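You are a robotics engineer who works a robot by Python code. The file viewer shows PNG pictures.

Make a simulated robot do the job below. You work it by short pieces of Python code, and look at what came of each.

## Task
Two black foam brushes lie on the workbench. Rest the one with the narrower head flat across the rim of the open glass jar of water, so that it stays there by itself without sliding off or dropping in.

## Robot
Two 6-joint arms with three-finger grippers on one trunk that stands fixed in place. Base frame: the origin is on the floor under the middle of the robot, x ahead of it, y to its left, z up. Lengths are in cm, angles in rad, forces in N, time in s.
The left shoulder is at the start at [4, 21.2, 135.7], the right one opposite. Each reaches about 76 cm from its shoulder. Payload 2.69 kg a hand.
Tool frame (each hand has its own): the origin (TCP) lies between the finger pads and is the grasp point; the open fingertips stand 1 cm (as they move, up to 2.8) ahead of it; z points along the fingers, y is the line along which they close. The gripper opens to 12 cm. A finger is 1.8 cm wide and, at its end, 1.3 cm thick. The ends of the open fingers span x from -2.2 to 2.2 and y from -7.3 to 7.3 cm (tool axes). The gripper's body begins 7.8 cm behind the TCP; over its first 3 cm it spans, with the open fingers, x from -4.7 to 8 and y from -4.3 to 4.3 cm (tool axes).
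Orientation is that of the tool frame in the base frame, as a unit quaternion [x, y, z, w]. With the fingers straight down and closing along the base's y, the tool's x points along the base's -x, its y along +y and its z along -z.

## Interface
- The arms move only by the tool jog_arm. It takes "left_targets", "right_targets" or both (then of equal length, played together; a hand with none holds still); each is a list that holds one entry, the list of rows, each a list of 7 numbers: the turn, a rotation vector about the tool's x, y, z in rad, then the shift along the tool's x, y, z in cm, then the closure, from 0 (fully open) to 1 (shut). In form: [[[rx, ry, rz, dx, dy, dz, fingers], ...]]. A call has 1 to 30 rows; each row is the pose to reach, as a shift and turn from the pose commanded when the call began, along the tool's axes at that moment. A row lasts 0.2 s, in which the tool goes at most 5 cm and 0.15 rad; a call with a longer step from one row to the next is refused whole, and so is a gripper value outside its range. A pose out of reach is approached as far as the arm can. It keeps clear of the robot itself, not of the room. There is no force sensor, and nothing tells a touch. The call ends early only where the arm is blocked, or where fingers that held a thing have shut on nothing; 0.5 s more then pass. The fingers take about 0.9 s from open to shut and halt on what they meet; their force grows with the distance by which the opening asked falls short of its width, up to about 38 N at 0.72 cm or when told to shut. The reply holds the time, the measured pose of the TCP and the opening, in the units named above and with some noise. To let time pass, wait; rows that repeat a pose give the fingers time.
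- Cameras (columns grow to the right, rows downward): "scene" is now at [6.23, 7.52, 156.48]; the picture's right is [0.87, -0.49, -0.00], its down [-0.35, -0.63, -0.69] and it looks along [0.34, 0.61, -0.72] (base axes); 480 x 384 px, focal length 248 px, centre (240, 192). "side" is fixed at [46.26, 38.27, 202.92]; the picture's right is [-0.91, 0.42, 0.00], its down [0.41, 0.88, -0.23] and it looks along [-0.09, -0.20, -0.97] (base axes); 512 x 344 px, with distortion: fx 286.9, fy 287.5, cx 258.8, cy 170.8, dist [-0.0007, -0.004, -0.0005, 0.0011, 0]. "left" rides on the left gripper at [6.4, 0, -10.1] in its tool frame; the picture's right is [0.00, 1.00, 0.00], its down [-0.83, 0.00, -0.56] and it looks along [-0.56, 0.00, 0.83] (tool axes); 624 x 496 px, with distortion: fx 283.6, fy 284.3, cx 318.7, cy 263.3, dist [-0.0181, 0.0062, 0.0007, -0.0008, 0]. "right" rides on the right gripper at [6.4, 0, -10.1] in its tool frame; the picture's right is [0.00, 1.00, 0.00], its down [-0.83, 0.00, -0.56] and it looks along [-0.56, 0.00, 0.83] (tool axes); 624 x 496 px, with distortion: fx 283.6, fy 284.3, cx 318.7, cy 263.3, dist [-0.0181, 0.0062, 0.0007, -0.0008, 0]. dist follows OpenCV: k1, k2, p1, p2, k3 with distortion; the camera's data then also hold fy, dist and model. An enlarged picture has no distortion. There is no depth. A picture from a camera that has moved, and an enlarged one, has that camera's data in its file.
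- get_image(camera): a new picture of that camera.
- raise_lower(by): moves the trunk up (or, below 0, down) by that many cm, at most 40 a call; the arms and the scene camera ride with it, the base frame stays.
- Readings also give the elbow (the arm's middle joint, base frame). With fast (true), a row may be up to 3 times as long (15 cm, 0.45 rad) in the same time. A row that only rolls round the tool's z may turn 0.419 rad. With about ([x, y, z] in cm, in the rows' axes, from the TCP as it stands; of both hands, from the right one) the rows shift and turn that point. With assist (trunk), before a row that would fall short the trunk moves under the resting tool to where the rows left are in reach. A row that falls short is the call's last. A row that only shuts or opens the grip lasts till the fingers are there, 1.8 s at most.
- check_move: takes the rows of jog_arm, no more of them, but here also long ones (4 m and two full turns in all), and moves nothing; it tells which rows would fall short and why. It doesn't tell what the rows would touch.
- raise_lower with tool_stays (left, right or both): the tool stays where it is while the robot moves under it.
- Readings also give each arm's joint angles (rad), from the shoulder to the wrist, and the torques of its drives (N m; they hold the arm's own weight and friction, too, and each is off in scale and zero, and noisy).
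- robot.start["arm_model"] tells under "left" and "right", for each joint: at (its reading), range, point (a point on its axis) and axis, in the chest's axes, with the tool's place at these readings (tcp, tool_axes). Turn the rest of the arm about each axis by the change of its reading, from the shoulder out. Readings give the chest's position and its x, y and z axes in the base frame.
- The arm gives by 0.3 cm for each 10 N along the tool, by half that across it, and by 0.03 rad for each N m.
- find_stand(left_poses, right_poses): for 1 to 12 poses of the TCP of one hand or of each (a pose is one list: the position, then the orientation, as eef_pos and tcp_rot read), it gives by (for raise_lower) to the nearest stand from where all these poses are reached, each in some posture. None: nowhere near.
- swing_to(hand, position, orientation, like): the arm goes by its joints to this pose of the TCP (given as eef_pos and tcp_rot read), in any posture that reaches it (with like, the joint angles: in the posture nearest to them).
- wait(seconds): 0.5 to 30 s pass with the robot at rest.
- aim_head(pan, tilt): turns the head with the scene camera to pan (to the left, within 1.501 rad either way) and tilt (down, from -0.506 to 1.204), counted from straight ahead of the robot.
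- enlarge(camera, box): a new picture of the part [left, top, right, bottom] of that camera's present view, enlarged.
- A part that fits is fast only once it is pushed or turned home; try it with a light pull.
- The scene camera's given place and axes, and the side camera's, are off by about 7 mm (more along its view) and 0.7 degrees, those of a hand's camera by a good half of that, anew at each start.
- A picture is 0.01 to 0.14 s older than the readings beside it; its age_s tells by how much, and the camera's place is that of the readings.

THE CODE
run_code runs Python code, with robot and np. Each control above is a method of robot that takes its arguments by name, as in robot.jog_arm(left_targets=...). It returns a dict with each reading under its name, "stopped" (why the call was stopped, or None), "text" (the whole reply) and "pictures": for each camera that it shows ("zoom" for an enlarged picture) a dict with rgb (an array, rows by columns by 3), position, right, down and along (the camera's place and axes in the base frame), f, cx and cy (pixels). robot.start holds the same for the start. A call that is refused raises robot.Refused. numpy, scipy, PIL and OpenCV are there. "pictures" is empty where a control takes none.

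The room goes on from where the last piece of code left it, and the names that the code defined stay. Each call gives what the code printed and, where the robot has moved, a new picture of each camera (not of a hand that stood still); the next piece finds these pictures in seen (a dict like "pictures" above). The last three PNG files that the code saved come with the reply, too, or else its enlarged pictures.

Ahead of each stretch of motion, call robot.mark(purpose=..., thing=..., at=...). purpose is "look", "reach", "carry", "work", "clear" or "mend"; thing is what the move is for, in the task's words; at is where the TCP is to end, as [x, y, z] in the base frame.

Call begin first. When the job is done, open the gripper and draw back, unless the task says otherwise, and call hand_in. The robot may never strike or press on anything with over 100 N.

Request:
begin()

```text
The code runs in /workdir/runs/start0.
clock: 0.0
left_eef_pos: [30.11, 34.28, 117.43]
left_tcp_rot: [0.0, 1.0, 0.0, -0.001]
left_width: 11.99
left_joint angles: [-0.309, 2.292, 0.0, 2.204, 2.0, -0.908, 0.6]
left_joint torques: [7.14, 6.72, 0.4, -1.56, -0.03, -0.09, -0.05]
left_elbow: [12.7, 43.04, 153.39]
right_eef_pos: [52.12, -38.64, 113.69]
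right_tcp_rot: [0.0, 1.0, -0.001, 0.0]
right_width: 12.02
right_joint angles: [1.185, 0.375, 0.0, 0.805, 0.154, -2.009, -0.284]
right_joint torques: [16.3, 1.4, 0.56, 4.44, 0.15, -0.1, 0.06]
right_elbow: [30.45, -31.94, 128.13]
trunk travel left (down, up): [-48.4, 1.3]
chest position: [0.03, -0.02, 135.69]
chest axes: [[1.0, 0.0, -0.0002], [0.0, 1.0, -0.0001], [0.0002, 0.0001, 1.0]]
head pan, tilt: [1.061, 0.805]
at 0 s; pictures: scene, right, left, side
```

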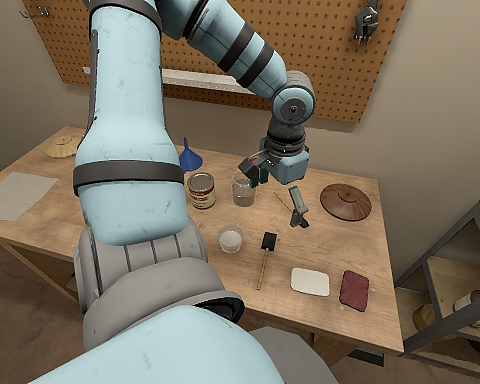

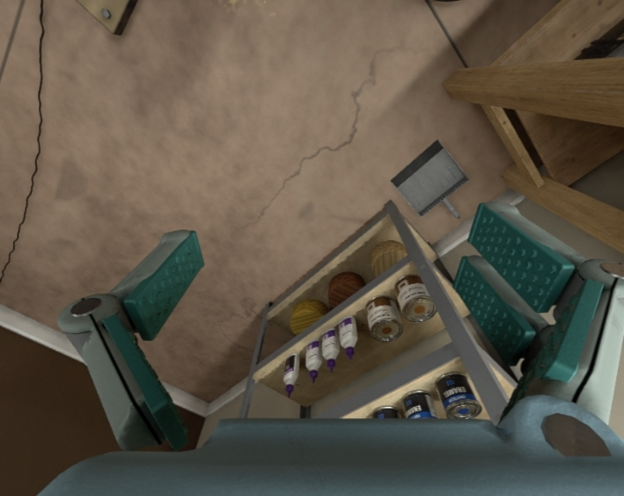

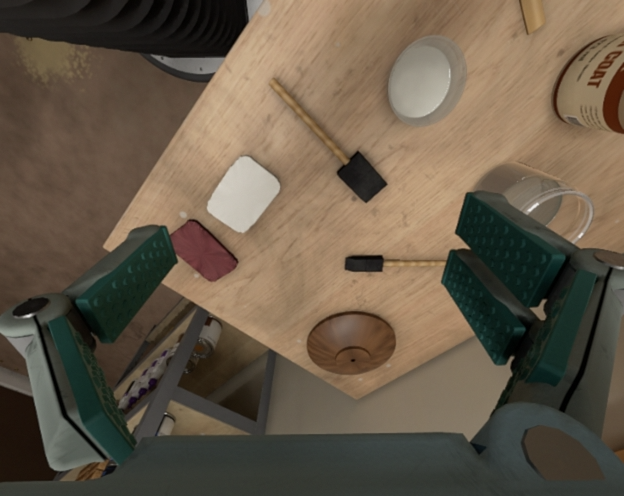

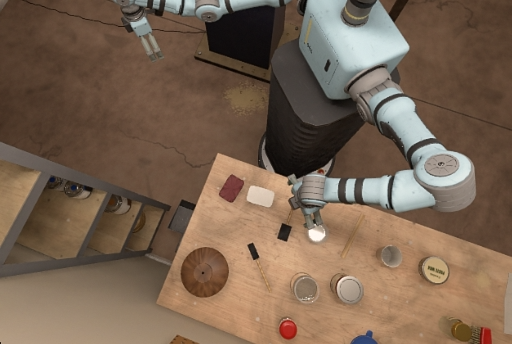

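```python
from PIL import Image
import json
print(robot.start.keys())
for k,p in robot.start['pictures'].items():
    print(k,{a:b for a,b in p.items() if a!='rgb'})
print(robot.start['arm_model']['left'])
Z={}
Z['side']=robot.enlarge(camera='side',box=[230,195,350,315])['pictures']['zoom']
Z['scene']=robot.enlarge(camera='scene',box=[200,150,340,300])['pictures']['zoom']
Z['left']=robot.enlarge(camera='left',box=[320,120,624,330])['pictures']['zoom']
for k,p in Z.items():
    print(k,p['rgb'].shape,{a:b for a,b in p.items() if a!='rgb'})
```

```text
dict_keys(['stopped', 'text', 'clock', 'left_eef_pos', 'left_tcp_rot', 'left_width', 'left_joint angles', 'left_joint torques', 'left_elbow', 'right_eef_pos', 'right_tcp_rot', 'right_width', 'right_joint angles', 'right_joint torques', 'right_elbow', 'trunk travel left (down, up)', 'chest position', 'chest axes', 'head pan, tilt', 'pictures', 'arm_model'])
scene {'position': array([  6.23,   7.52, 156.48]), 'right': array([ 8.729e-01, -4.879e-01, -1.000e-04]), 'down': array([-0.3515, -0.6288, -0.6936]), 'along': array([ 0.3383,  0.6055, -0.7203]), 'f': 248.3, 'cx': 240.0, 'cy': 192.0, 'age_s': 0.047}
right {'position': array([ 45.78, -38.89, 123.75]), 'right': array([-2.9e-03,  1.0e+00, -4.0e-04]), 'down': array([0.8309, 0.0025, 0.5565]), 'along': array([ 0.5565,  0.0014, -0.8308]), 'f': 283.6, 'cx': 318.7, 'cy': 263.3, 'fy': 284.3, 'dist': array([-0.0181,  0.0062,  0.0007, -0.0008,  0.    ]), 'model': 'radial', 'age_s': 0.033}
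left {'position': array([ 23.6 ,  34.32, 127.56]), 'right': array([ 4.5e-03,  1.0e+00, -1.0e-04]), 'down': array([ 0.8316, -0.0037,  0.5554]), 'along': array([ 0.5554, -0.0026, -0.8316]), 'f': 283.6, 'cx': 318.7, 'cy': 263.3, 'fy': 284.3, 'dist': array([-0.0181,  0.0062,  0.0007, -0.0008,  0.    ]), 'model': 'radial', 'age_s': 0.031}
side {'position': array([ 46.26,  38.27, 202.92]), 'right': array([-0.9079,  0.4192,  0.    ]), 'down': array([ 0.4084,  0.8844, -0.2258]), 'along': array([-0.0947, -0.205 , -0.9742]), 'f': 286.9, 'cx': 258.8, 'cy': 170.8, 'fy': 287.5, 'dist': array([-0.0007, -0.004 , -0.0005,  0.0011,  0.    ]), 'model': 'radial', 'age_s': 0.084}
{'at': [-0.3084, 2.29074, 0.0, 2.20348, 1.99927, -0.9067, 0.59987], 'range': [[-1.15192, 2.96706], [-0.40143, 2.56563], [0.0, 0.0], [0.03491, 2.51327], [-2.86234, 2.86234], [-2.00713, 2.00713], [-3.00197, 3.00197]], 'point': [[3.98, 14.73, 0.01], [3.98, 21.2, 0.01], [5.73, 27.81, 5.54], [12.48, 43.24, 17.59], [19.46, 41.52, 13.79], [30.02, 34.3, 3.78], [30.02, 34.3, -1.72]], 'axis': [[0.0, -1.0, -0.0001], [0.9529, 0.0, -0.3033], [0.0, 0.0, 0.0], [-0.228, 0.6594, -0.7163], [-0.6502, 0.4445, 0.6162], [-0.5645, -0.8254, -0.0001], [-0.0002, 0.0, 1.0]], 'slides': [False, False, False, False, False, False, False], 'tcp': [30.02, 34.3, -18.26], 'tool_axes': [[-1.0, -0.0001, -0.0002], [-0.0001, 1.0, 0.0], [0.0002, 0.0, -1.0]]}
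side (346, 512, 3) {'position': array([ 46.26,  38.27, 202.92]), 'right': array([-0.9079,  0.4192,  0.    ]), 'down': array([ 0.4084,  0.8844, -0.2258]), 'along': array([-0.0947, -0.205 , -0.9742]), 'f': 826.3, 'cx': 166.3, 'cy': -69.5, 'age_s': 0.084}
scene (384, 480, 3) {'position': array([  6.23,   7.52, 156.48]), 'right': array([ 8.729e-01, -4.879e-01, -1.000e-04]), 'down': array([-0.3515, -0.6288, -0.6936]), 'along': array([ 0.3383,  0.6055, -0.7203]), 'f': 635.6, 'cx': 163.2, 'cy': 107.5, 'age_s': 0.047}
left (497, 624, 3) {'position': array([ 23.6 ,  34.32, 127.56]), 'right': array([ 4.5e-03,  1.0e+00, -1.0e-04]), 'down': array([ 0.8316, -0.0037,  0.5554]), 'along': array([ 0.5554, -0.0026, -0.8316]), 'f': 572.2, 'cx': -2.7, 'cy': 327.2, 'age_s': 0.031}
at 0 s; pictures: 002_zoom.png, 003_zoom.png, 004_zoom.png
```

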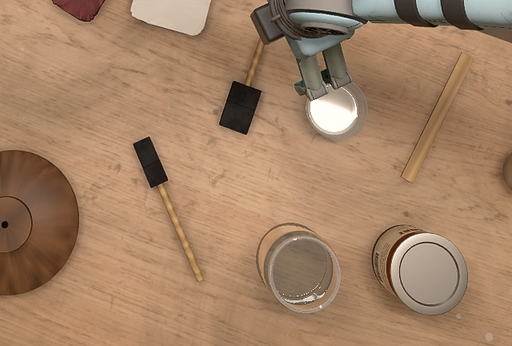

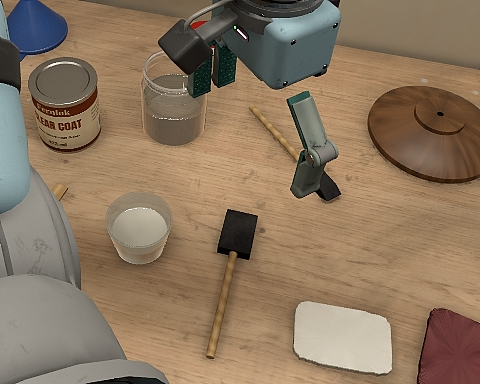

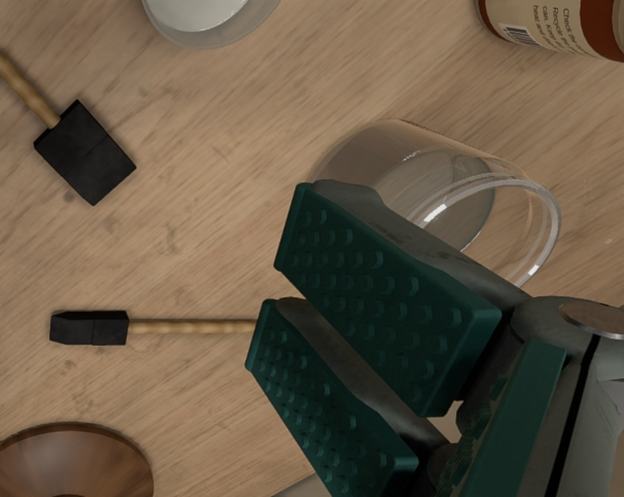

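```python
import cv2
from scipy.spatial.transform import Rotation as R
def ray(p,uv):
    fx=p['f'];fy=p.get('fy',fx)
    K=np.array([[fx,0,p['cx']],[0,fy,p['cy']],[0,0,1.]])
    d=np.array(p.get('dist',np.zeros(5)),float)
    n=cv2.undistortPoints(np.array([[uv]],float),K,d)[0,0]
    v=n[0]*np.array(p['right'])+n[1]*np.array(p['down'])+np.array(p['along'])
    return np.array(p['position'],float),v/np.linalg.norm(v)
def tri(*obs):
    A=np.zeros((3,3));b=np.zeros(3);rs=[ray(p,uv) for p,uv in obs]
    for o,v in rs:
        M=np.eye(3)-np.outer(v,v);A+=M;b+=M@o
    X=np.linalg.solve(A,b)
    return X,[round(float(np.linalg.norm(np.cross(X-o,v))),2) for o,v in rs]
def onz(p,uv,z):
    o,v=ray(p,uv);return o+v*(z-o[2])/v[2]
def proj(p,X):
    X=np.atleast_2d(X).astype(float)-np.array(p['position'])
    C=np.stack([X@p['right'],X@p['down'],X@p['along']],1)
    fx=p['f'];fy=p.get('fy',fx)
    K=np.array([[fx,0,p['cx']],[0,fy,p['cy']],[0,0,1.]])
    d=np.array(p.get('dist',np.zeros(5)),float)
    return cv2.projectPoints(C,np.zeros(3),np.zeros(3),K,d)[0][:,0]
def save(p,name,s=2):
    im=Image.fromarray(p['rgb']);im.resize((im.width*s,im.height*s),Image.LANCZOS).save(name)
Z['side2']=robot.enlarge(camera='side',box=[238,238,328,308])['pictures']['zoom']
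Z['scene2']=robot.enlarge(camera='scene',box=[225,160,315,232])['pictures']['zoom']
Z['left2']=robot.enlarge(camera='left',box=[335,215,455,310])['pictures']['zoom']
for k in ['side2','scene2','left2']:
    save(Z[k],k+'.png'); print(k,Z[k]['f'])
```

```text
side2 1415.4
scene2 1324.1
left2 1465.4
at 0 s; pictures: side2.png, scene2.png, left2.png
```

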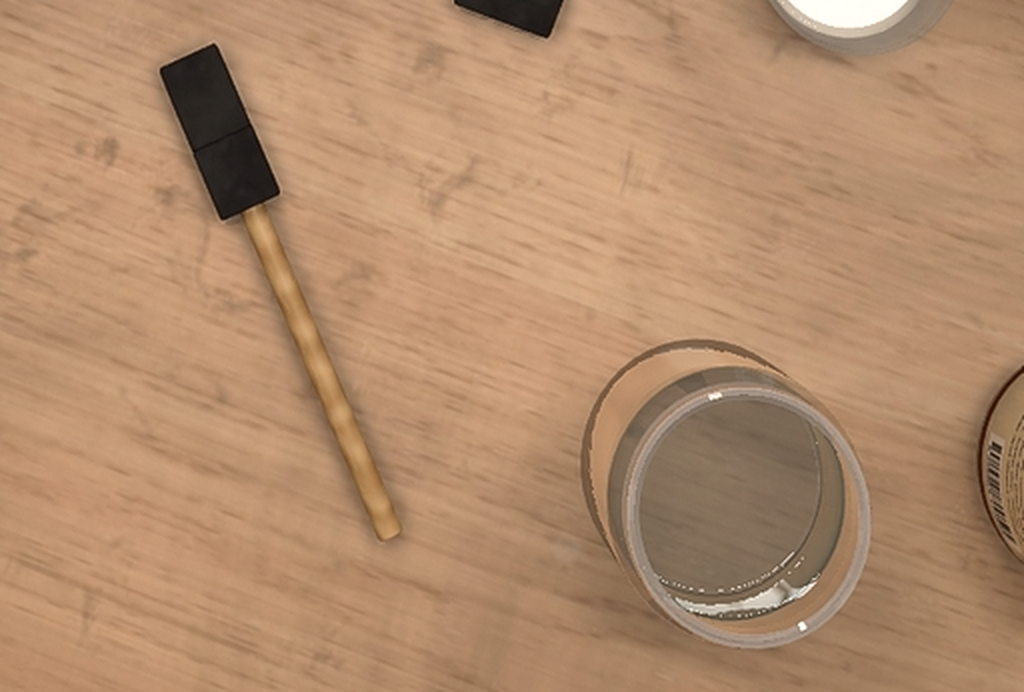

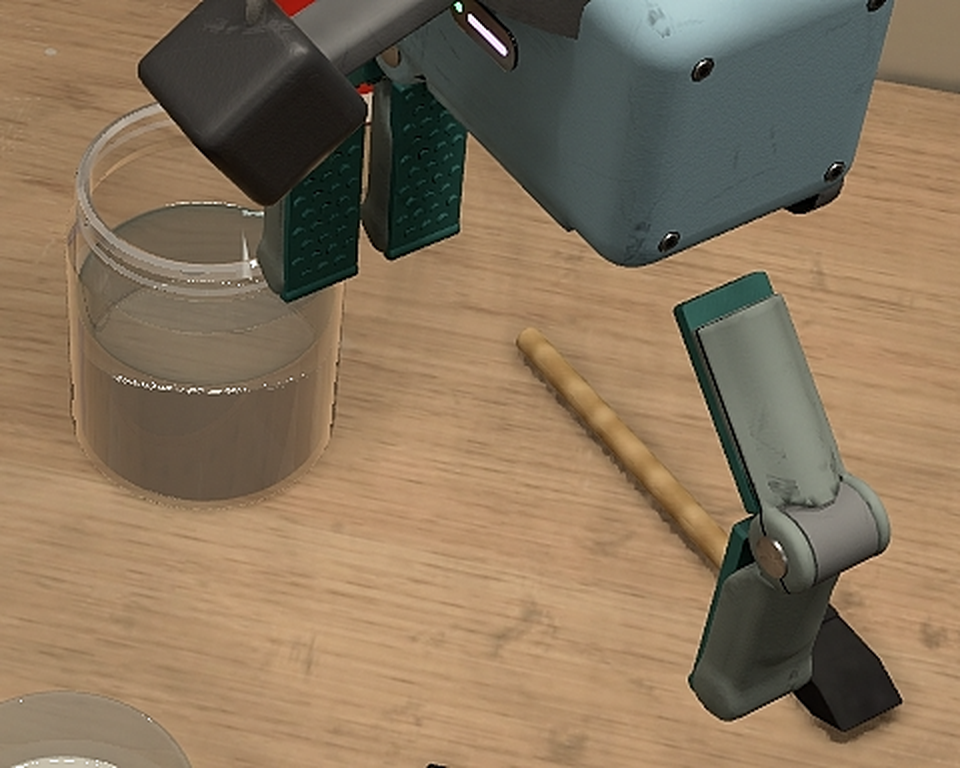

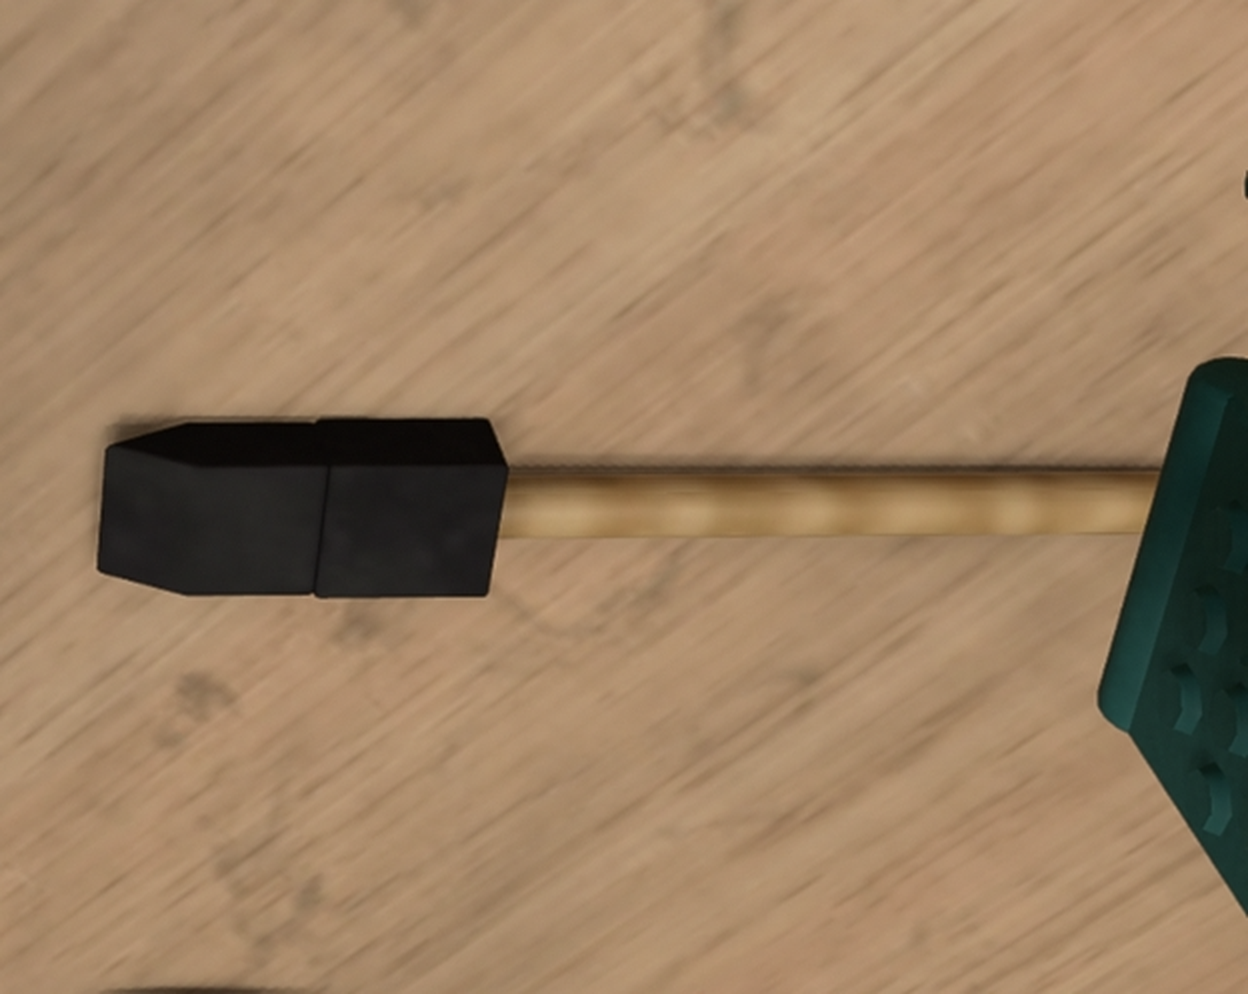

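```python
def h(u,v,s=2): return ((u+0.5)/s-0.5,(v+0.5)/s-0.5)
S,C,L=Z['side2'],Z['scene2'],Z['left2']
print('handle end',tri((S,h(390,537)),(C,h(525,335))))
print('head back corner -x',tri((S,h(279,194)),(L,h(507,466))))
print('head back corner +x',tri((S,h(222,220)),(L,h(489,596))))
print('tip -x',tri((S,h(215,44)),(L,h(106,449)),(C,h(841,731))))
print('tip +x',tri((S,h(159,69)),(L,h(98,570)),(C,h(902,701))))
print('stain',tri((S,h(105,150)),(L,h(200,700)),(C,h(935,635))))
print('stain2',tri((S,h(433,198)),(L,h(735,305)),(C,h(600,535))))
S1,C1,L1=Z['side'],Z['scene'],Z['left']
print('wide tip',tri((S1,(219,125)),(L1,(94,205)),(C1,(257,215))))
print('wide tip',tri((S1,(246,134)),(L1,(136,168)),(C1,(228,209))))
```

```text
handle end (array([50.34290754, 58.6503553 , 87.94589097]), [0.47, 0.47])
head back corner -x (array([49.27270867, 45.12593441, 88.00720041]), [0.07, 0.07])
head back corner +x (array([51.67557421, 45.07184888, 88.24200984]), [0.06, 0.06])
tip -x (array([48.80628174, 39.05126322, 88.37165113]), [0.35, 0.5, 0.63])
tip +x (array([51.20070617, 39.01720727, 88.35576074]), [0.35, 0.48, 0.62])
stain (array([54.45075929, 40.95566178, 87.54203628]), [0.33, 0.45, 0.62])
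stain2 (array([44.04976981, 47.17741107, 92.30668079]), [0.32, 0.44, 0.25])
wide tip (array([39.55886596, 41.71195974, 88.19071193]), [0.41, 0.51, 0.6])
wide tip (array([36.79687943, 44.31998017, 88.24840946]), [0.38, 0.44, 0.55])
at 0 s; pictures: none, as the robot has not moved
```

```python
def ortho(p,z,x0=15,x1=65,y0=20,y1=80,res=0.08):
    xs=np.arange(x0,x1,res);ys=np.arange(y0,y1,res)
    YY,XX=np.meshgrid(ys,xs)
    P=np.stack([XX.ravel(),YY.ravel(),np.full(XX.size,z)],1)-np.array(p['position'])
    a=P@p['along'];u=P@p['right']/a*p['f']+p['cx'];v=P@p['down']/a*p['f']+p['cy']
    return cv2.remap(p['rgb'],u.reshape(XX.shape).astype('f4'),v.reshape(XX.shape).astype('f4'),cv2.INTER_CUBIC)
Z['left3']=robot.enlarge(camera='left',box=[460,140,610,260])['pictures']['zoom']
save(Z['left3'],'left3.png')
Image.fromarray(np.concatenate([ortho(Z[k],87) for k in ['side','scene']],1)).save('o.png')
```

```text
at 0 s; pictures: left3.png, o.png
```

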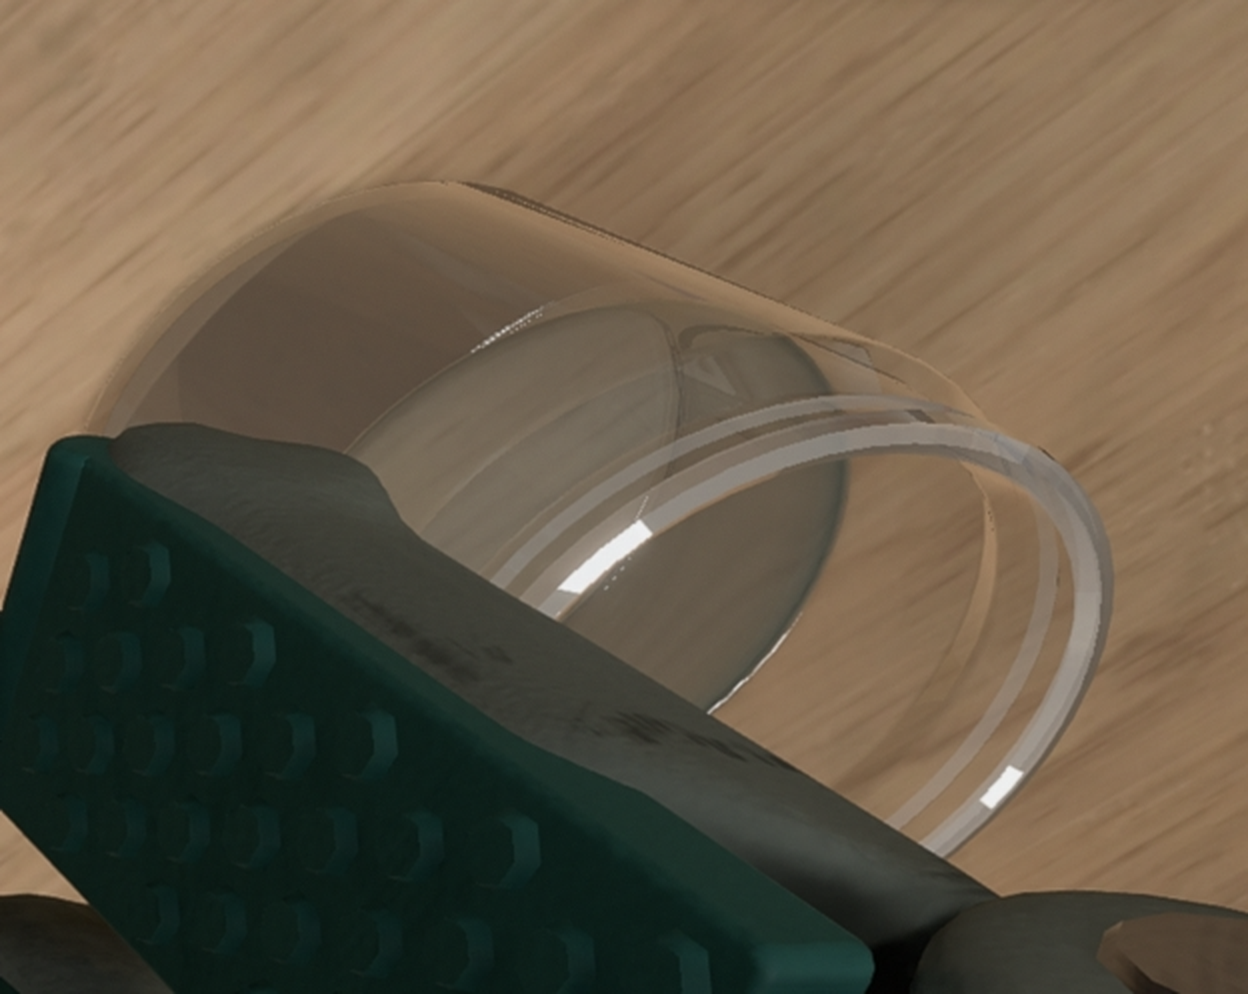

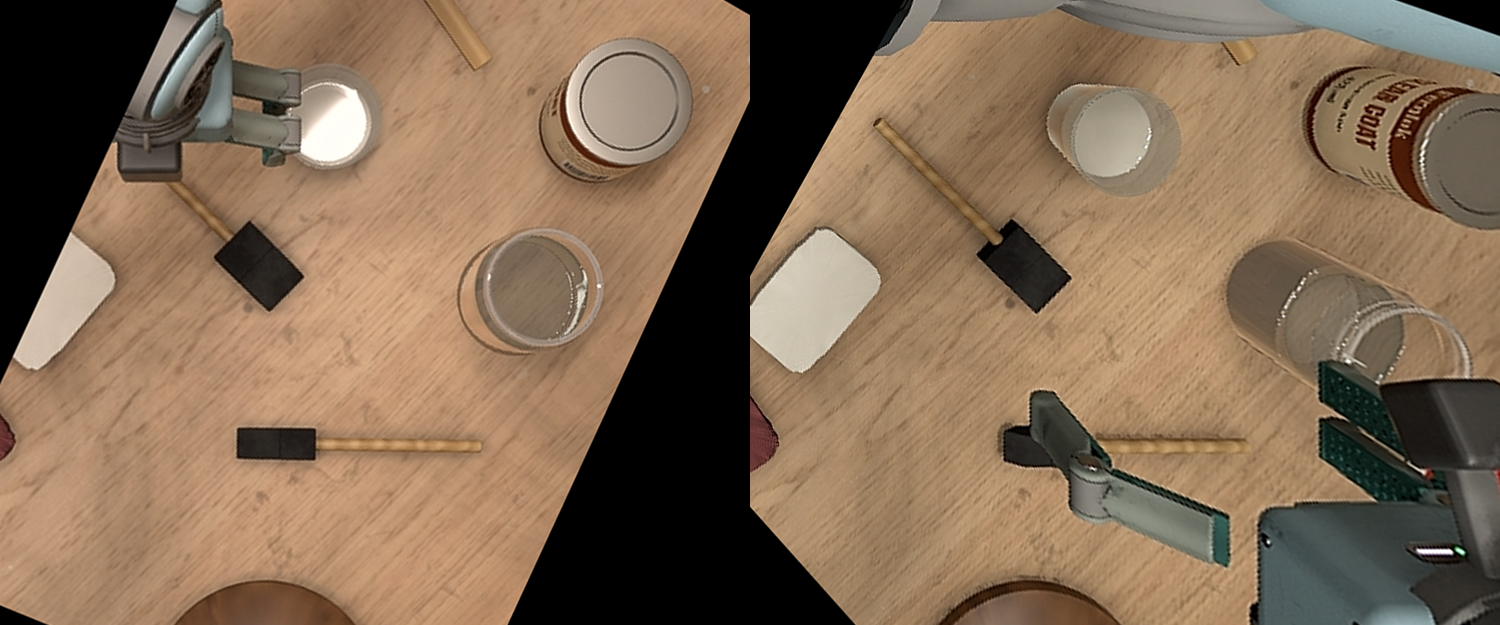

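```python
from scipy.optimize import least_squares
Z['left4']=robot.enlarge(camera='left',box=[230,60,560,330])['pictures']['zoom']
def hp(im):
    g=cv2.cvtColor(im,cv2.COLOR_RGB2GRAY).astype('f4')
    return cv2.GaussianBlur(g,(0,0),1.5)-cv2.GaussianBlur(g,(0,0),7)
def wood(im):
    f=im.astype(float)+1
    return ((f[...,0]>95)&(f[...,0]/f[...,2]>1.3)&(f[...,0]/f[...,2]<1.95)).astype('u1')
def matches(pa,pb,z,x0=15,x1=65,y0=20,y1=80,res=0.08,w=24,sr=26,th=0.7,step=24):
    A=ortho(pa,z,x0,x1,y0,y1,res);B=ortho(pb,z,x0,x1,y0,y1,res)
    a,b=hp(A),hp(B);ma,mb=wood(A),wood(B);out=[]
    for i in range(w+sr,a.shape[0]-w-sr,step):
        for j in range(w+sr,a.shape[1]-w-sr,step):
            if ma[i-w-6:i+w+7,j-w-6:j+w+7].mean()<0.998: continue
            r=cv2.matchTemplate(b[i-w-sr:i+w+sr+1,j-w-sr:j+w+sr+1],a[i-w:i+w+1,j-w:j+w+1],cv2.TM_CCOEFF_NORMED)
            m,n=np.unravel_index(r.argmax(),r.shape)
            if r[m,n]<th or min(m,n)==0 or max(m,n)==2*sr: continue
            dm=0.5*(r[m-1,n]-r[m+1,n])/(r[m-1,n]-2*r[m,n]+r[m+1,n]);dn=0.5*(r[m,n-1]-r[m,n+1])/(r[m,n-1]-2*r[m,n]+r[m,n+1])
            i2,j2=i+m-sr,j+n-sr
            if mb[i2-w:i2+w+1,j2-w:j2+w+1].mean()<0.998: continue
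            Pa=[x0+i*res,y0+j*res,z];Pb=[x0+(i2+dm)*res,y0+(j2+dn)*res,z]
            out.append((proj(pa,Pa)[0],proj(pb,Pb)[0],np.array(Pa),np.array(Pb)-Pa,r[m,n]))
    return out
M={}
for a,b in [('side','scene'),('side','left4'),('scene','left4')]:
    M[a,b]=matches(Z[a],Z[b],86.6)
    print(a,b,len(M[a,b]),np.median([m[3] for m in M[a,b]],0),np.std([m[3] for m in M[a,b]],0))
def corr(p,e):
    q=dict(p);B=np.stack([p['right'],p['down'],p['along']],1)
    B2=B@R.from_rotvec(e[3:]).as_matrix()
    q['position']=np.array(p['position'])+B@e[:3];q['right'],q['down'],q['along']=B2.T
    return q
def onzv(p,uv,z):
    uv=np.atleast_2d(uv)
    v=np.outer((uv[:,0]-p['cx'])/p['f'],p['right'])+np.outer((uv[:,1]-p['cy'])/p['f'],p['down'])+p['along']
    return p['position']+v*((z-p['position'][2])/v[:,2])[:,None]
rim={'side2':[h(*x) for x in [(714,396),(802,627),(866,520),(632,515),(750,642),(745,392),(660,595),(835,432),(665,428)]],
     'left3':[h(*x) for x in [(605,555),(700,492),(800,450),(900,434),(1000,450),(1065,500),(1092,580),(1070,680),(1002,787),(945,845)]],
     'scene2':[h(*x) for x in [(84,185),(100,143),(140,112),(100,228),(150,261),(210,272),(245,270)]]}
def cam(k): return 0 if k.startswith('side') else 1 if k.startswith('scene') else 2
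def resid(x):
    E=x[:18].reshape(3,6);zt=x[18];cx,cy,cz,r=x[19:23];o=[]
    sig=np.array([[.4,.4,.7,.007,.007,.007]]*2+[[.25,.25,.35,.004,.004,.004]])
    o.append((E/sig).ravel())
    for (a,b),ms in M.items():
        d=onzv(corr(Z[a],E[cam(a)]),[m[0] for m in ms],zt)-onzv(corr(Z[b],E[cam(b)]),[m[1] for m in ms],zt)
        d=d[:,:2].ravel()/0.06
        o.append(np.sign(d)*np.sqrt(np.log1p(d*d)))
    for k,uv in rim.items():
        P=onzv(corr(Z[k],E[cam(k)]),uv,cz)
        o.append((np.hypot(P[:,0]-cx,P[:,1]-cy)-r)/0.06)
    return np.concatenate(o)
x0=np.r_[np.zeros(18),86.6,39,61,98,4]
def resid0(x):
    E=x[:18].reshape(3,6);o=[]
    for (a,b),ms in M.items():
        d=onzv(corr(Z[a],E[cam(a)]),[m[0] for m in ms],x[18])-onzv(corr(Z[b],E[cam(b)]),[m[1] for m in ms],x[18])
        o.append(d[:,:2].ravel()/0.2)
    return np.concatenate(o+[resid(x)])
s=least_squares(resid0,x0,x_scale='jac');s=least_squares(resid,s.x,x_scale='jac')
np.set_printoptions(precision=3,suppress=True)
print(s.x[:18].reshape(3,6),s.x[18:],s.cost,np.sqrt(np.diag(np.linalg.inv(s.jac.T@s.jac)))[18:])
E=s.x[:18].reshape(3,6)
S,C,L=[corr(Z[k],E[cam(k)]) for k in ['side2','scene2','left2']]
print('handle end',tri((S,h(390,537)),(C,h(525,335))))
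print('head back corner -x',tri((S,h(279,194)),(L,h(507,466))))
print('head back corner +x',tri((S,h(222,220)),(L,h(489,596))))
print('tip -x',tri((S,h(215,44)),(L,h(106,449)),(C,h(841,731))))
print('tip +x',tri((S,h(159,69)),(L,h(98,570)),(C,h(902,701))))
print('bottom',onz(L,h(489,420),s.x[18]))
```

```text
side scene 148 [-0.09315463  1.13337097  0.        ] [0.11839873 0.09936432 0.        ]
side left4 158 [-0.07567082 -0.28867468  0.        ] [0.32871693 0.27684552 0.        ]
scene left4 138 [-0.07701491 -1.49064976  0.        ] [0.24309255 0.20458616 0.        ]
[[ 0.039 -0.079  0.896  0.004  0.01  -0.003]
 [-0.181  0.17  -0.059  0.001  0.003 -0.   ]
 [ 0.057  0.184 -0.101  0.005  0.007  0.003]] [88.936 37.576 60.407 99.752  3.969] 90.72217233128781 [0.505 0.269 0.336 0.425 0.036]
handle end (array([49.175, 57.761, 89.359]), [0.0, 0.0])
head back corner -x (array([47.783, 44.851, 90.327]), [0.01, 0.01])
head back corner +x (array([50.122, 44.816, 90.446]), [0.01, 0.01])
tip -x (array([47.719, 38.803, 89.783]), [0.03, 0.05, 0.04])
tip +x (array([50.057, 38.771, 89.754]), [0.01, 0.01, 0.02])
bottom [47.825 44.846 88.936]
at 0 s; pictures: 009_zoom.png
```

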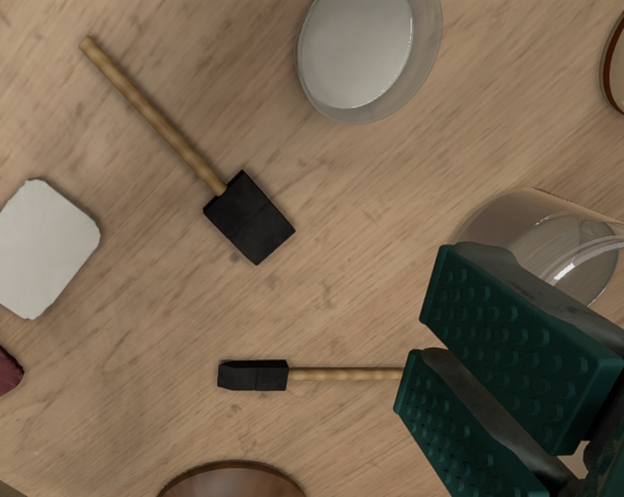

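```python
def Rt(az,lean_x=0,lean_y=0):
    # tool x along base azimuth az (deg), fingers down; leans about tool x / y
    a=np.radians(az);x=np.array([np.cos(a),np.sin(a),0]);z=np.array([0,0,-1.]);y=np.cross(z,x)
    return R.from_matrix(np.stack([x,y,z],1))*R.from_rotvec(np.radians([lean_x,lean_y,0]))
for lean in [0,-4,4,8]:
    r=Rt(-91,lean);q=list(r.as_quat())
    print(lean,r.apply([0,0,1]))
    for ps in ([[49.1,47.9,91.5]],[[37.6,60.4,102.5]],[[49.1,47.9,91.5],[49.1,47.9,100],[45,52,106],[37.6,60.4,106],[37.6,60.4,102.5]]):
        print('  ',robot.find_stand(left_poses=[p+q for p in ps])['text'])
Z['sideR']=robot.enlarge(camera='side',box=[100,0,420,215])['pictures']['zoom'];save(Z['sideR'],'a.png')
```

```text
0 [ 0.  0. -1.]
   by: None
   by: None
   by: None
-4 [-0.07   0.001 -0.998]
   by: None
   by: None
   by: None
4 [ 0.07  -0.001 -0.998]
   by: None
   by: -10.0
   by: None
8 [ 0.139 -0.002 -0.99 ]
   by: -20.0
   by: -10.0
   by: None
at 0 s; pictures: scene, side, a.png
```

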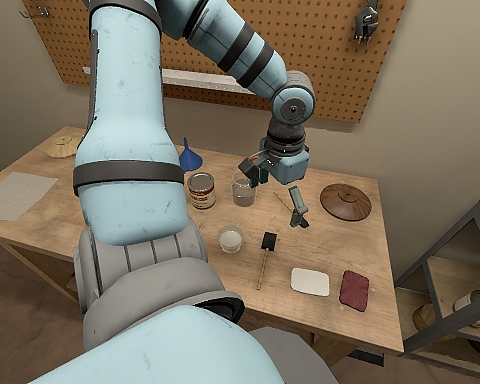

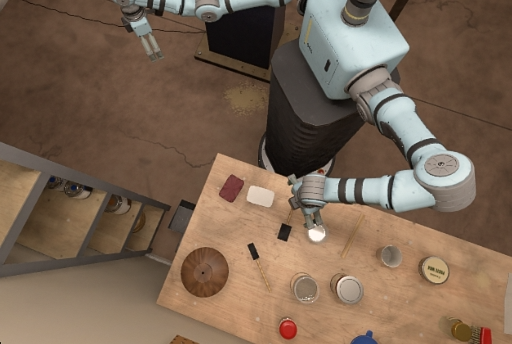

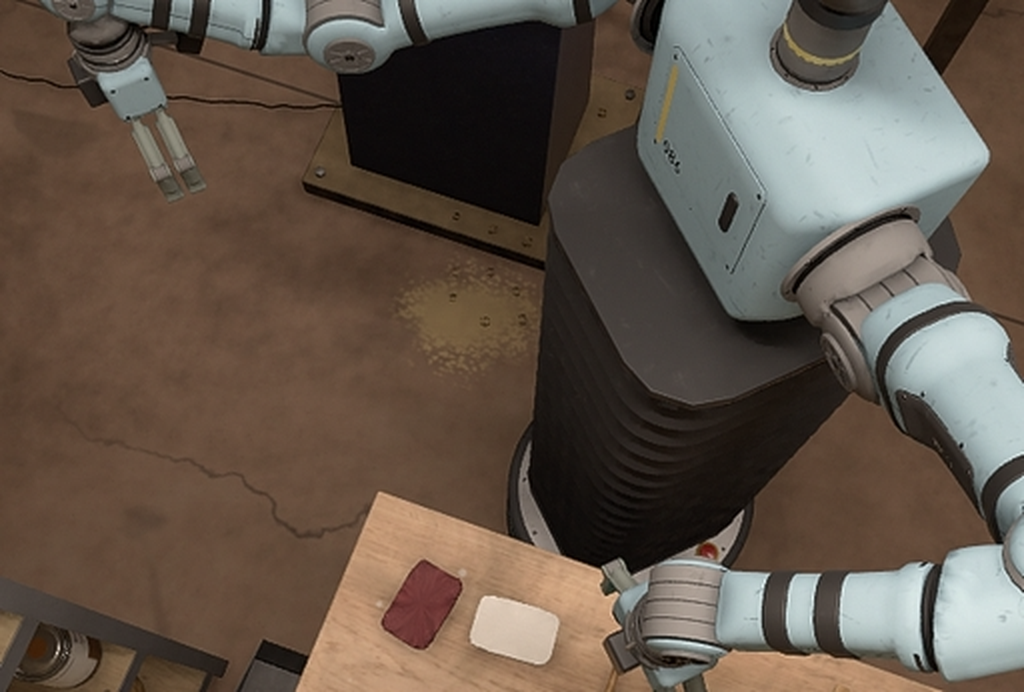

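```python
p=Z['sideR']
for uv,z in [((305,185),3),((352,163),3),((540,222),3),((640,82),3),((338,75),60),((560,28),60)]:
    print(uv,onz(p,h(*uv),z))
pr=robot.start['pictures']['right'];print(onz(pr,(118,33),3))
for uv in [(381,492),(600,568)]: print('bench',onz(p,h(*uv),88.7))
AM=robot.start['arm_model']['left']
def fk(q,ch=np.array([0.03,-0.02,135.69])):
    Rm=np.eye(3);t=np.zeros(3);pts=[]
    for i in range(7):
        pt=np.array(AM['point'][i]);ax=np.array(AM['axis'][i])
        pts.append(Rm@pt+t+ch)
        Ri=R.from_rotvec(ax*(q[i]-AM['at'][i])).as_matrix()
        t=Rm@(pt-Ri@pt)+t;Rm=Rm@Ri
    return Rm@np.array(AM['tcp'])+t+ch,R.from_matrix(Rm@np.array(AM['tool_axes']).T),pts
idx=[0,1,3,4,5,6];rg=np.array(AM['range'])[idx]
def ik(P,r,by,q0):
    ch=np.array([0.03,-0.02,135.69+by])
    def f(x):
        q=np.zeros(7);q[idx]=x;a,b,_=fk(q,ch);return np.r_[a-P,30*(b.inv()*r).as_rotvec()]
    s=least_squares(f,np.clip(np.array(q0)[idx],rg[:,0]+1e-4,rg[:,1]-1e-4),bounds=(rg[:,0],rg[:,1]));q=np.zeros(7);q[idx]=s.x
    pts=fk(q,ch)[2]
    return q,np.linalg.norm(s.fun),pts[3],np.linalg.norm(pts[5]-pts[1])
q0=np.array(AM['at'])
from scipy.spatial.transform import Slerp
def follow(q,by0,P,r,by1,n=15):
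    a,b,_=fk(q,np.array([0.03,-0.02,135.69+by0]));sl=Slerp([0,1],R.concatenate([b,r]));mx=0
    for t in np.linspace(0,1,n+1)[1:]:
        q,e,el,d=ik(a+(np.array(P)-a)*t,sl(t),by0+(by1-by0)*t,q);mx=max(mx,e)
    return q,round(mx,2),el,round(d,1)
for az in [-91,89]:
  for lean in [0,5,8,12]:
    for by in [-15,-20]:
        r=Rt(az,lean if az<0 else -lean)
        o=follow(q0,0,[49.1,47.9,91.5],r,by);print(az,lean,by,o)
        print('          ',follow(o[0],by,[37.6,60.4,102.5],r,by))
```

```text
(305, 185) [  34.12  -108.371    3.   ]
(352, 163) [  21.232 -109.213    3.   ]
(540, 222) [-14.13  -74.853   3.   ]
(640, 82) [ -54.107 -100.178    3.   ]
(338, 75) [ 23.693 -85.045  60.   ]
(560, 28) [-17.298 -77.242  60.   ]
[  34.161 -106.084    3.   ]
bench [47.186  0.451 88.7  ]
bench [25.813 21.413 88.7  ]
-91 0 -15 (array([-1.152,  2.528,  0.   ,  1.046,  2.834, -0.838,  1.177]), np.float64(3.47), array([ 27.023,  38.069, 127.925]), np.float64(48.9))
           (array([-0.95 ,  2.216,  0.   ,  0.719,  2.638, -1.295,  0.879]), np.float64(0.0), array([ 19.967,  44.595, 128.712]), np.float64(51.8))
-91 0 -20 (array([-1.152,  2.559,  0.   ,  0.877,  2.862, -1.035,  1.15 ]), np.float64(1.63), array([ 27.503,  37.299, 123.138]), np.float64(50.6))
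           (array([-0.888,  2.249,  0.   ,  0.618,  2.623, -1.444,  0.859]), np.float64(0.0), array([ 20.026,  44.002, 125.171]), np.float64(52.4))
-91 5 -15 (array([-1.152,  2.507,  0.   ,  1.068,  2.862, -0.756,  1.144]), np.float64(2.3), array([ 26.699,  38.562, 127.78 ]), np.float64(48.7))
           (array([-0.801,  2.144,  0.   ,  0.876,  2.534, -1.185,  0.934]), np.float64(0.0), array([ 17.353,  45.808, 129.783]), np.float64(50.6))
-91 5 -20 (array([-1.111,  2.527,  0.   ,  0.957,  2.862, -0.925,  1.14 ]), np.float64(0.91), array([ 26.706,  38.074, 123.858]), np.float64(49.8))
           (array([-0.722,  2.182,  0.   ,  0.801,  2.52 , -1.325,  0.925]), np.float64(0.0), array([ 17.193,  45.194, 126.497]), np.float64(51.2))
-91 8 -15 (array([-1.152,  2.498,  0.   ,  1.091,  2.862, -0.695,  1.141]), np.float64(1.72), array([ 26.557,  38.772, 127.717]), np.float64(48.4))
           (array([-0.717,  2.096,  0.   ,  0.953,  2.467, -1.133,  0.966]), np.float64(0.0), array([ 15.753,  46.541, 129.973]), np.float64(49.9))
-91 8 -20 (array([-1.083,  2.504,  0.   ,  1.01 ,  2.862, -0.855,  1.129]), np.float64(0.53), array([ 26.111,  38.631, 124.306]), np.float64(49.3))
           (array([-0.632,  2.137,  0.   ,  0.887,  2.458, -1.27 ,  0.961]), np.float64(0.0), array([ 15.537,  45.915, 126.762]), np.float64(50.5))
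-91 12 -15 (array([-1.133,  2.473,  0.   ,  1.146,  2.862, -0.602,  1.127]), np.float64(1.31), array([ 26.022,  39.346, 127.948]), np.float64(47.8))
           (array([-0.602,  2.025,  0.   ,  1.043,  2.366, -1.078,  1.012]), np.float64(0.0), array([ 13.575,  47.523, 129.735]), np.float64(49.0))
-91 12 -20 (array([-1.047,  2.471,  0.   ,  1.079,  2.862, -0.762,  1.112]), np.float64(0.07), array([ 25.276,  39.406, 124.79 ]), np.float64(48.6))
           (array([-0.514,  2.072,  0.   ,  0.985,  2.366, -1.212,  1.008]), np.float64(0.0), array([ 13.348,  46.888, 126.607]), np.float64(49.6))
89 0 -15 (array([-1.152,  2.528,  0.   ,  1.046,  2.834, -0.838, -1.964]), np.float64(3.47), array([ 27.025,  38.066, 127.925]), np.float64(48.9))
           (array([-0.95 ,  2.216,  0.   ,  0.72 ,  2.637, -1.295, -2.262]), np.float64(0.0), array([ 19.962,  44.596, 128.719]), np.float64(51.8))
89 0 -20 (array([-1.152,  2.56 ,  0.   ,  0.878,  2.862, -1.035, -1.992]), np.float64(1.62), array([ 27.504,  37.296, 123.139]), np.float64(50.6))
           (array([-0.887,  2.249,  0.   ,  0.619,  2.623, -1.444, -2.282]), np.float64(0.0), array([ 20.019,  44.003, 125.18 ]), np.float64(52.4))
89 5 -15 (array([-1.152,  2.507,  0.   ,  1.068,  2.862, -0.756, -1.998]), np.float64(2.29), array([ 26.701,  38.559, 127.781]), np.float64(48.7))
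           (array([-0.801,  2.144,  0.   ,  0.877,  2.533, -1.185, -2.208]), np.float64(0.0), array([ 17.348,  45.809, 129.787]), np.float64(50.6))
89 5 -20 (array([-1.111,  2.528,  0.   ,  0.957,  2.862, -0.925, -2.002]), np.float64(0.91), array([ 26.707,  38.072, 123.86 ]), np.float64(49.8))
           (array([-0.721,  2.182,  0.   ,  0.802,  2.52 , -1.325, -2.216]), np.float64(0.0), array([ 17.187,  45.195, 126.502]), np.float64(51.2))
89 8 -15 (array([-1.152,  2.498,  0.   ,  1.091,  2.862, -0.695, -2.001]), np.float64(1.72), array([ 26.559,  38.769, 127.718]), np.float64(48.4))
           (array([-0.716,  2.096,  0.   ,  0.954,  2.466, -1.133, -2.175]), np.float64(0.0), array([ 15.748,  46.542, 129.976]), np.float64(49.9))
89 8 -20 (array([-1.083,  2.504,  0.   ,  1.01 ,  2.862, -0.855, -2.012]), np.float64(0.53), array([ 26.112,  38.628, 124.308]), np.float64(49.3))
           (array([-0.632,  2.137,  0.   ,  0.888,  2.457, -1.27 , -2.181]), np.float64(0.0), array([ 15.532,  45.916, 126.765]), np.float64(50.5))
89 12 -15 (array([-1.133,  2.473,  0.   ,  1.146,  2.862, -0.602, -2.014]), np.float64(1.31), array([ 26.023,  39.344, 127.95 ]), np.float64(47.8))
           (array([-0.602,  2.025,  0.   ,  1.043,  2.365, -1.078, -2.129]), np.float64(0.0), array([ 13.57 ,  47.524, 129.736]), np.float64(49.0))
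89 12 -20 (array([-1.047,  2.471,  0.   ,  1.079,  2.862, -0.762, -2.03 ]), np.float64(0.07), array([ 25.277,  39.404, 124.792]), np.float64(48.6))
           (array([-0.514,  2.072,  0.   ,  0.986,  2.366, -1.212, -2.133]), np.float64(0.0), array([ 13.343,  46.89 , 126.608]), np.float64(49.6))
at 0 s; pictures: none, as the robot has not moved
```

```python
rng=np.random.default_rng(0)
def allik(P,r,by,n=25):
    out=[]
    for i in range(n):
        q=np.zeros(7);q[idx]=rng.uniform(rg[:,0],rg[:,1])
        q,e,el,d=ik(np.array(P),r,by,q)
        if e<0.02 and not any(np.abs(q-o[0]).max()<0.05 for o in out): out.append((q,el,round(d,1)))
    return out
for lean in [0,6]:
  for by in [-20,-25,-30]:
    print(lean,by)
    for o in allik([49.1,47.9,91.5],Rt(-91,lean),by): print('  G',o)
    for o in allik([37.6,60.4,102.5],Rt(-91,lean),by): print('  J',o)
```

```text
0 -20
  G (array([ 1.205,  0.557,  0.   ,  0.606,  0.198, -1.857,  1.083]), array([ 28.239,  36.683, 109.397]), np.float64(52.5))
  J (array([-0.888,  2.249,  0.   ,  0.618,  2.623, -1.444,  0.859]), array([ 20.026,  44.002, 125.171]), np.float64(52.4))
  J (array([-0.887,  2.249,  0.   ,  0.619, -0.519,  1.444, -2.282]), array([ 20.022,  44.003, 125.175]), np.float64(52.4))
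0 -25
  G (array([ 1.319,  0.556,  0.   ,  0.599,  0.142, -1.952,  1.064]), array([ 28.812,  36.661, 107.194]), np.float64(52.5))
  J (array([-0.995,  2.309,  0.   ,  0.279, -0.417,  1.693, -2.387]), array([ 22.07 ,  42.859, 119.121]), np.float64(53.5))
  J (array([-0.997,  2.309,  0.   ,  0.276,  2.725, -1.694,  0.754]), array([ 22.086,  42.856, 119.093]), np.float64(53.5))
  J (array([ 1.777,  0.832,  0.   ,  0.278, -0.166, -1.984,  0.665]), array([ 22.761,  42.855, 117.461]), np.float64(53.5))
0 -30
  G (array([ 1.49 ,  0.543,  0.   ,  0.484,  0.045, -1.986,  1.03 ]), array([ 29.257,  36.317, 106.45 ]), np.float64(53.0))
6 -20
  G (array([ 1.045,  0.612,  0.   ,  0.883, -2.775,  1.896, -1.982]), array([ 26.168,  38.009, 106.063]), np.float64(50.5))
  G (array([ 1.046,  0.612,  0.   ,  0.883,  0.367, -1.896,  1.16 ]), array([ 26.169,  38.01 , 106.066]), np.float64(50.5))
  G (array([-1.152,  2.53 ,  0.   ,  0.885, -0.217,  0.959, -2.051]), array([ 27.057,  38.016, 122.94 ]), np.float64(50.5))
  J (array([-0.692,  2.167,  0.   ,  0.831,  2.5  , -1.306,  0.937]), array([ 16.639,  45.434, 126.623]), np.float64(51.0))
  J (array([-0.691,  2.167,  0.   ,  0.832, -0.642,  1.306, -2.205]), array([ 16.636,  45.435, 126.625]), np.float64(51.0))
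6 -25
  G (array([ 1.164,  0.611,  0.   ,  0.881,  0.316, -2.002,  1.141]), array([ 27.159,  37.996, 103.741]), np.float64(50.5))
  G (array([ 1.164,  0.611,  0.   ,  0.881, -2.825,  2.002, -2.001]), array([ 27.159,  37.995, 103.738]), np.float64(50.5))
  G (array([-1.037,  2.531,  0.   ,  0.881, -0.274,  1.066, -2.02 ]), array([ 26.089,  37.997, 120.535]), np.float64(50.5))
  J (array([-0.684,  2.229,  0.   ,  0.678,  2.547, -1.463,  0.885]), array([ 17.485,  44.364, 122.866]), np.float64(52.0))
  J (array([-0.683,  2.229,  0.   ,  0.679, -0.594,  1.463, -2.256]), array([ 17.48 ,  44.365, 122.869]), np.float64(52.0))
6 -30
  G (array([-0.957,  2.545,  0.   ,  0.819, -0.296,  1.2  , -2.013]), array([ 25.432,  37.647, 117.405]), np.float64(51.1))
  G (array([-0.958,  2.545,  0.   ,  0.819,  2.845, -1.2  ,  1.128]), array([ 25.434,  37.647, 117.401]), np.float64(51.1))
at 0 s; pictures: none, as the robot has not moved
```

```python
P0=np.array(robot.start['left_eef_pos']);R0=R.from_quat(robot.start['left_tcp_rot'])
def row(P,r,f,Pc,Rc):
    return [float(v) for v in np.r_[(Rc.inv()*r).as_rotvec(),Rc.inv().apply(np.array(P)-Pc),f]]
for lean in [6,8,10]:
  for by in [-24,-27,-30]:
    dz=np.array([0,0,-by]);G=np.array([49.1,48.2,91.5]);J=np.array([37.6,60.4,102.5])
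    r=Rt(-91,lean);r2=Rt(-55,lean)
    rows=[row(G+dz+[0,0,7],r,.7,P0,R0),row(G+dz,r,.7,P0,R0),row(G+dz+[-2,0,13],r,.7,P0,R0),row(J+dz+[0,0,3],r2,.7,P0,R0),row(J+dz,r2,.7,P0,R0)]
    o=follow(q0,0,G,r,by,8)
    print(lean,by,o,follow(o[0],by,J+[0,0,3],r2,by,6))
    print('    ',robot.check_move(left_targets=[rows])['text'])
```

```text
6 -24 (array([-1.049,  2.523,  0.   ,  0.898,  2.862, -1.033,  1.121]), np.float64(0.24), array([ 26.083,  38.188, 121.215]), np.float64(50.4)) (array([-0.635,  2.263,  0.   ,  0.709,  2.474, -1.471,  1.558]), np.float64(0.0), array([ 17.334,  43.742, 125.135]), np.float64(51.9))
     every row is in reach
6 -27 (array([-1.01 ,  2.532,  0.   ,  0.844,  2.86 , -1.126,  1.117]), np.float64(0.0), array([ 25.822,  37.974, 119.152]), np.float64(50.8)) (array([-0.696,  2.312,  0.   ,  0.524,  2.543, -1.594,  1.483]), np.float64(0.0), array([ 18.821,  42.807, 122.115]), np.float64(52.8))
     every row is in reach
6 -30 (array([-0.967,  2.542,  0.   ,  0.799,  2.85 , -1.211,  1.118]), np.float64(0.0), array([ 25.501,  37.723, 117.168]), np.float64(51.2)) (array([-0.837,  2.359,  0.   ,  0.209,  2.642, -1.776,  1.375]), np.float64(0.39), array([ 21.295,  41.852, 117.573]), np.float64(53.5))
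     left hand would fall short: row 1, 3, 4 (row 1: joint 2 at its end (1 is at the shoulder); short by 1.3 cm and 0.07 rad; another posture of the arm reaches the last pose; with assist the robot looks for a place from which the rows are in reach)
8 -24 (array([-1.026,  2.507,  0.   ,  0.938,  2.86 , -0.985,  1.118]), np.float64(0.0), array([ 25.63 ,  38.563, 121.572]), np.float64(50.0)) (array([-0.556,  2.24 ,  0.   ,  0.81 ,  2.407, -1.413,  1.611]), np.float64(0.0), array([ 15.954,  44.166, 125.702]), np.float64(51.1))
     every row is in reach
8 -27 (array([-0.967,  2.512,  0.   ,  0.918,  2.837, -1.059,  1.13 ]), np.float64(0.0), array([ 25.09 ,  38.43 , 119.887]), np.float64(50.2)) (array([-0.593,  2.29 ,  0.   ,  0.667,  2.469, -1.515,  1.547]), np.float64(0.0), array([ 17.098,  43.235, 123.169]), np.float64(52.1))
     every row is in reach
8 -30 (array([-0.921,  2.523,  0.   ,  0.877,  2.827, -1.142,  1.133]), np.float64(0.0), array([ 24.699,  38.174, 117.956]), np.float64(50.6)) (array([-0.711,  2.345,  0.   ,  0.396,  2.569, -1.672,  1.439]), np.float64(0.0), array([ 19.487,  42.133, 119.429]), np.float64(53.3))
     left hand would fall short: row 3 (row 3: joint 2 at its end (1 is at the shoulder); short by 2.0 cm and 0.0 rad; another posture of the arm reaches the last pose; with assist the robot looks for a place from which the rows are in reach)
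10 -24 (array([-0.989,  2.487,  0.   ,  1.003,  2.837, -0.922,  1.128]), np.float64(0.0), array([ 24.962,  39.028, 122.165]), np.float64(49.4)) (array([-0.485,  2.217,  0.   ,  0.898,  2.34 , -1.364,  1.662]), np.float64(0.0), array([ 14.677,  44.593, 126.022]), np.float64(50.4))
     every row is in reach
10 -27 (array([-0.928,  2.493,  0.   ,  0.985,  2.814, -0.996,  1.142]), np.float64(0.0), array([ 24.362,  38.895, 120.491]), np.float64(49.6)) (array([-0.511,  2.268,  0.   ,  0.775,  2.403, -1.454,  1.601]), np.float64(0.0), array([ 15.636,  43.648, 123.769]), np.float64(51.4))
     every row is in reach
10 -30 (array([-0.879,  2.504,  0.   ,  0.948,  2.804, -1.078,  1.147]), np.float64(0.0), array([ 23.911,  38.635, 118.597]), np.float64(49.9)) (array([-0.579,  2.323,  0.   ,  0.589,  2.482, -1.569,  1.518]), np.float64(0.0), array([ 17.285,  42.584, 120.955]), np.float64(52.5))
     every row is in reach
at 0 s; pictures: scene, side
```

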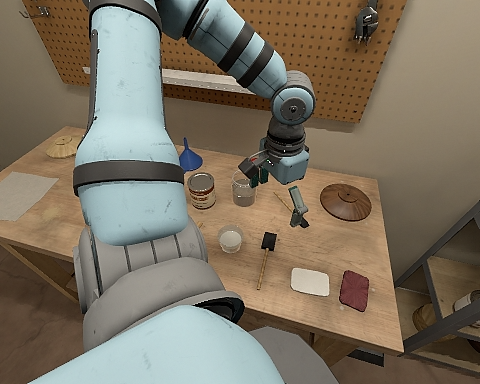

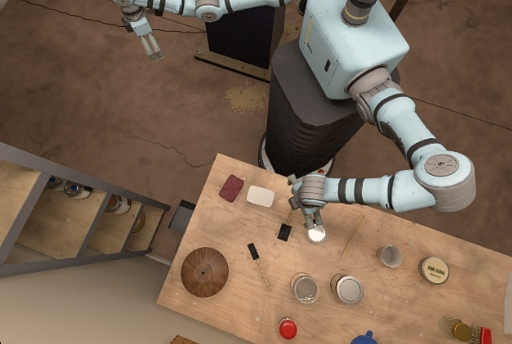

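```python
from scipy.interpolate import CubicSpline
def ease(n,ramp=0.25):
    t=(np.arange(n)+.5)/n;v=np.minimum(1,np.minimum(t,1-t)/ramp+0.08);return np.cumsum(v)/v.sum()
def show(r):
    print(r['stopped'],{k:r[k] for k in ['clock','left_eef_pos','left_tcp_rot','left_width','left_joint angles','chest position']})
RG=Rt(-91,8)
A=np.array([49.0,48.0,121.6])
sl=Slerp([0,1],R.concatenate([R0,RG]))
rows=[row(P0+(A-P0)*t,sl(min(t,1)),0.72*min(t,1),P0,R0) for t in ease(15)]
c=robot.check_move(left_targets=[rows])['text'];print(c)
if 'every row' in c:
    robot.mark(purpose='reach',thing='foam brush with the narrower head',at=[49.0,48.0,91.8])
    r1=robot.jog_arm(left_targets=[rows]);show(r1)
```

```text
every row is in reach
None {'clock': 3.4, 'left_eef_pos': [48.92, 48.07, 121.73], 'left_tcp_rot': [-0.699, 0.712, -0.052, 0.047], 'left_width': 3.5, 'left_joint angles': [-0.906, 2.52, 0.0, 0.897, 2.822, -1.14, 1.136], 'chest position': [0.04, -0.01, 135.69]}
at 3 s; pictures: scene, left, side
```

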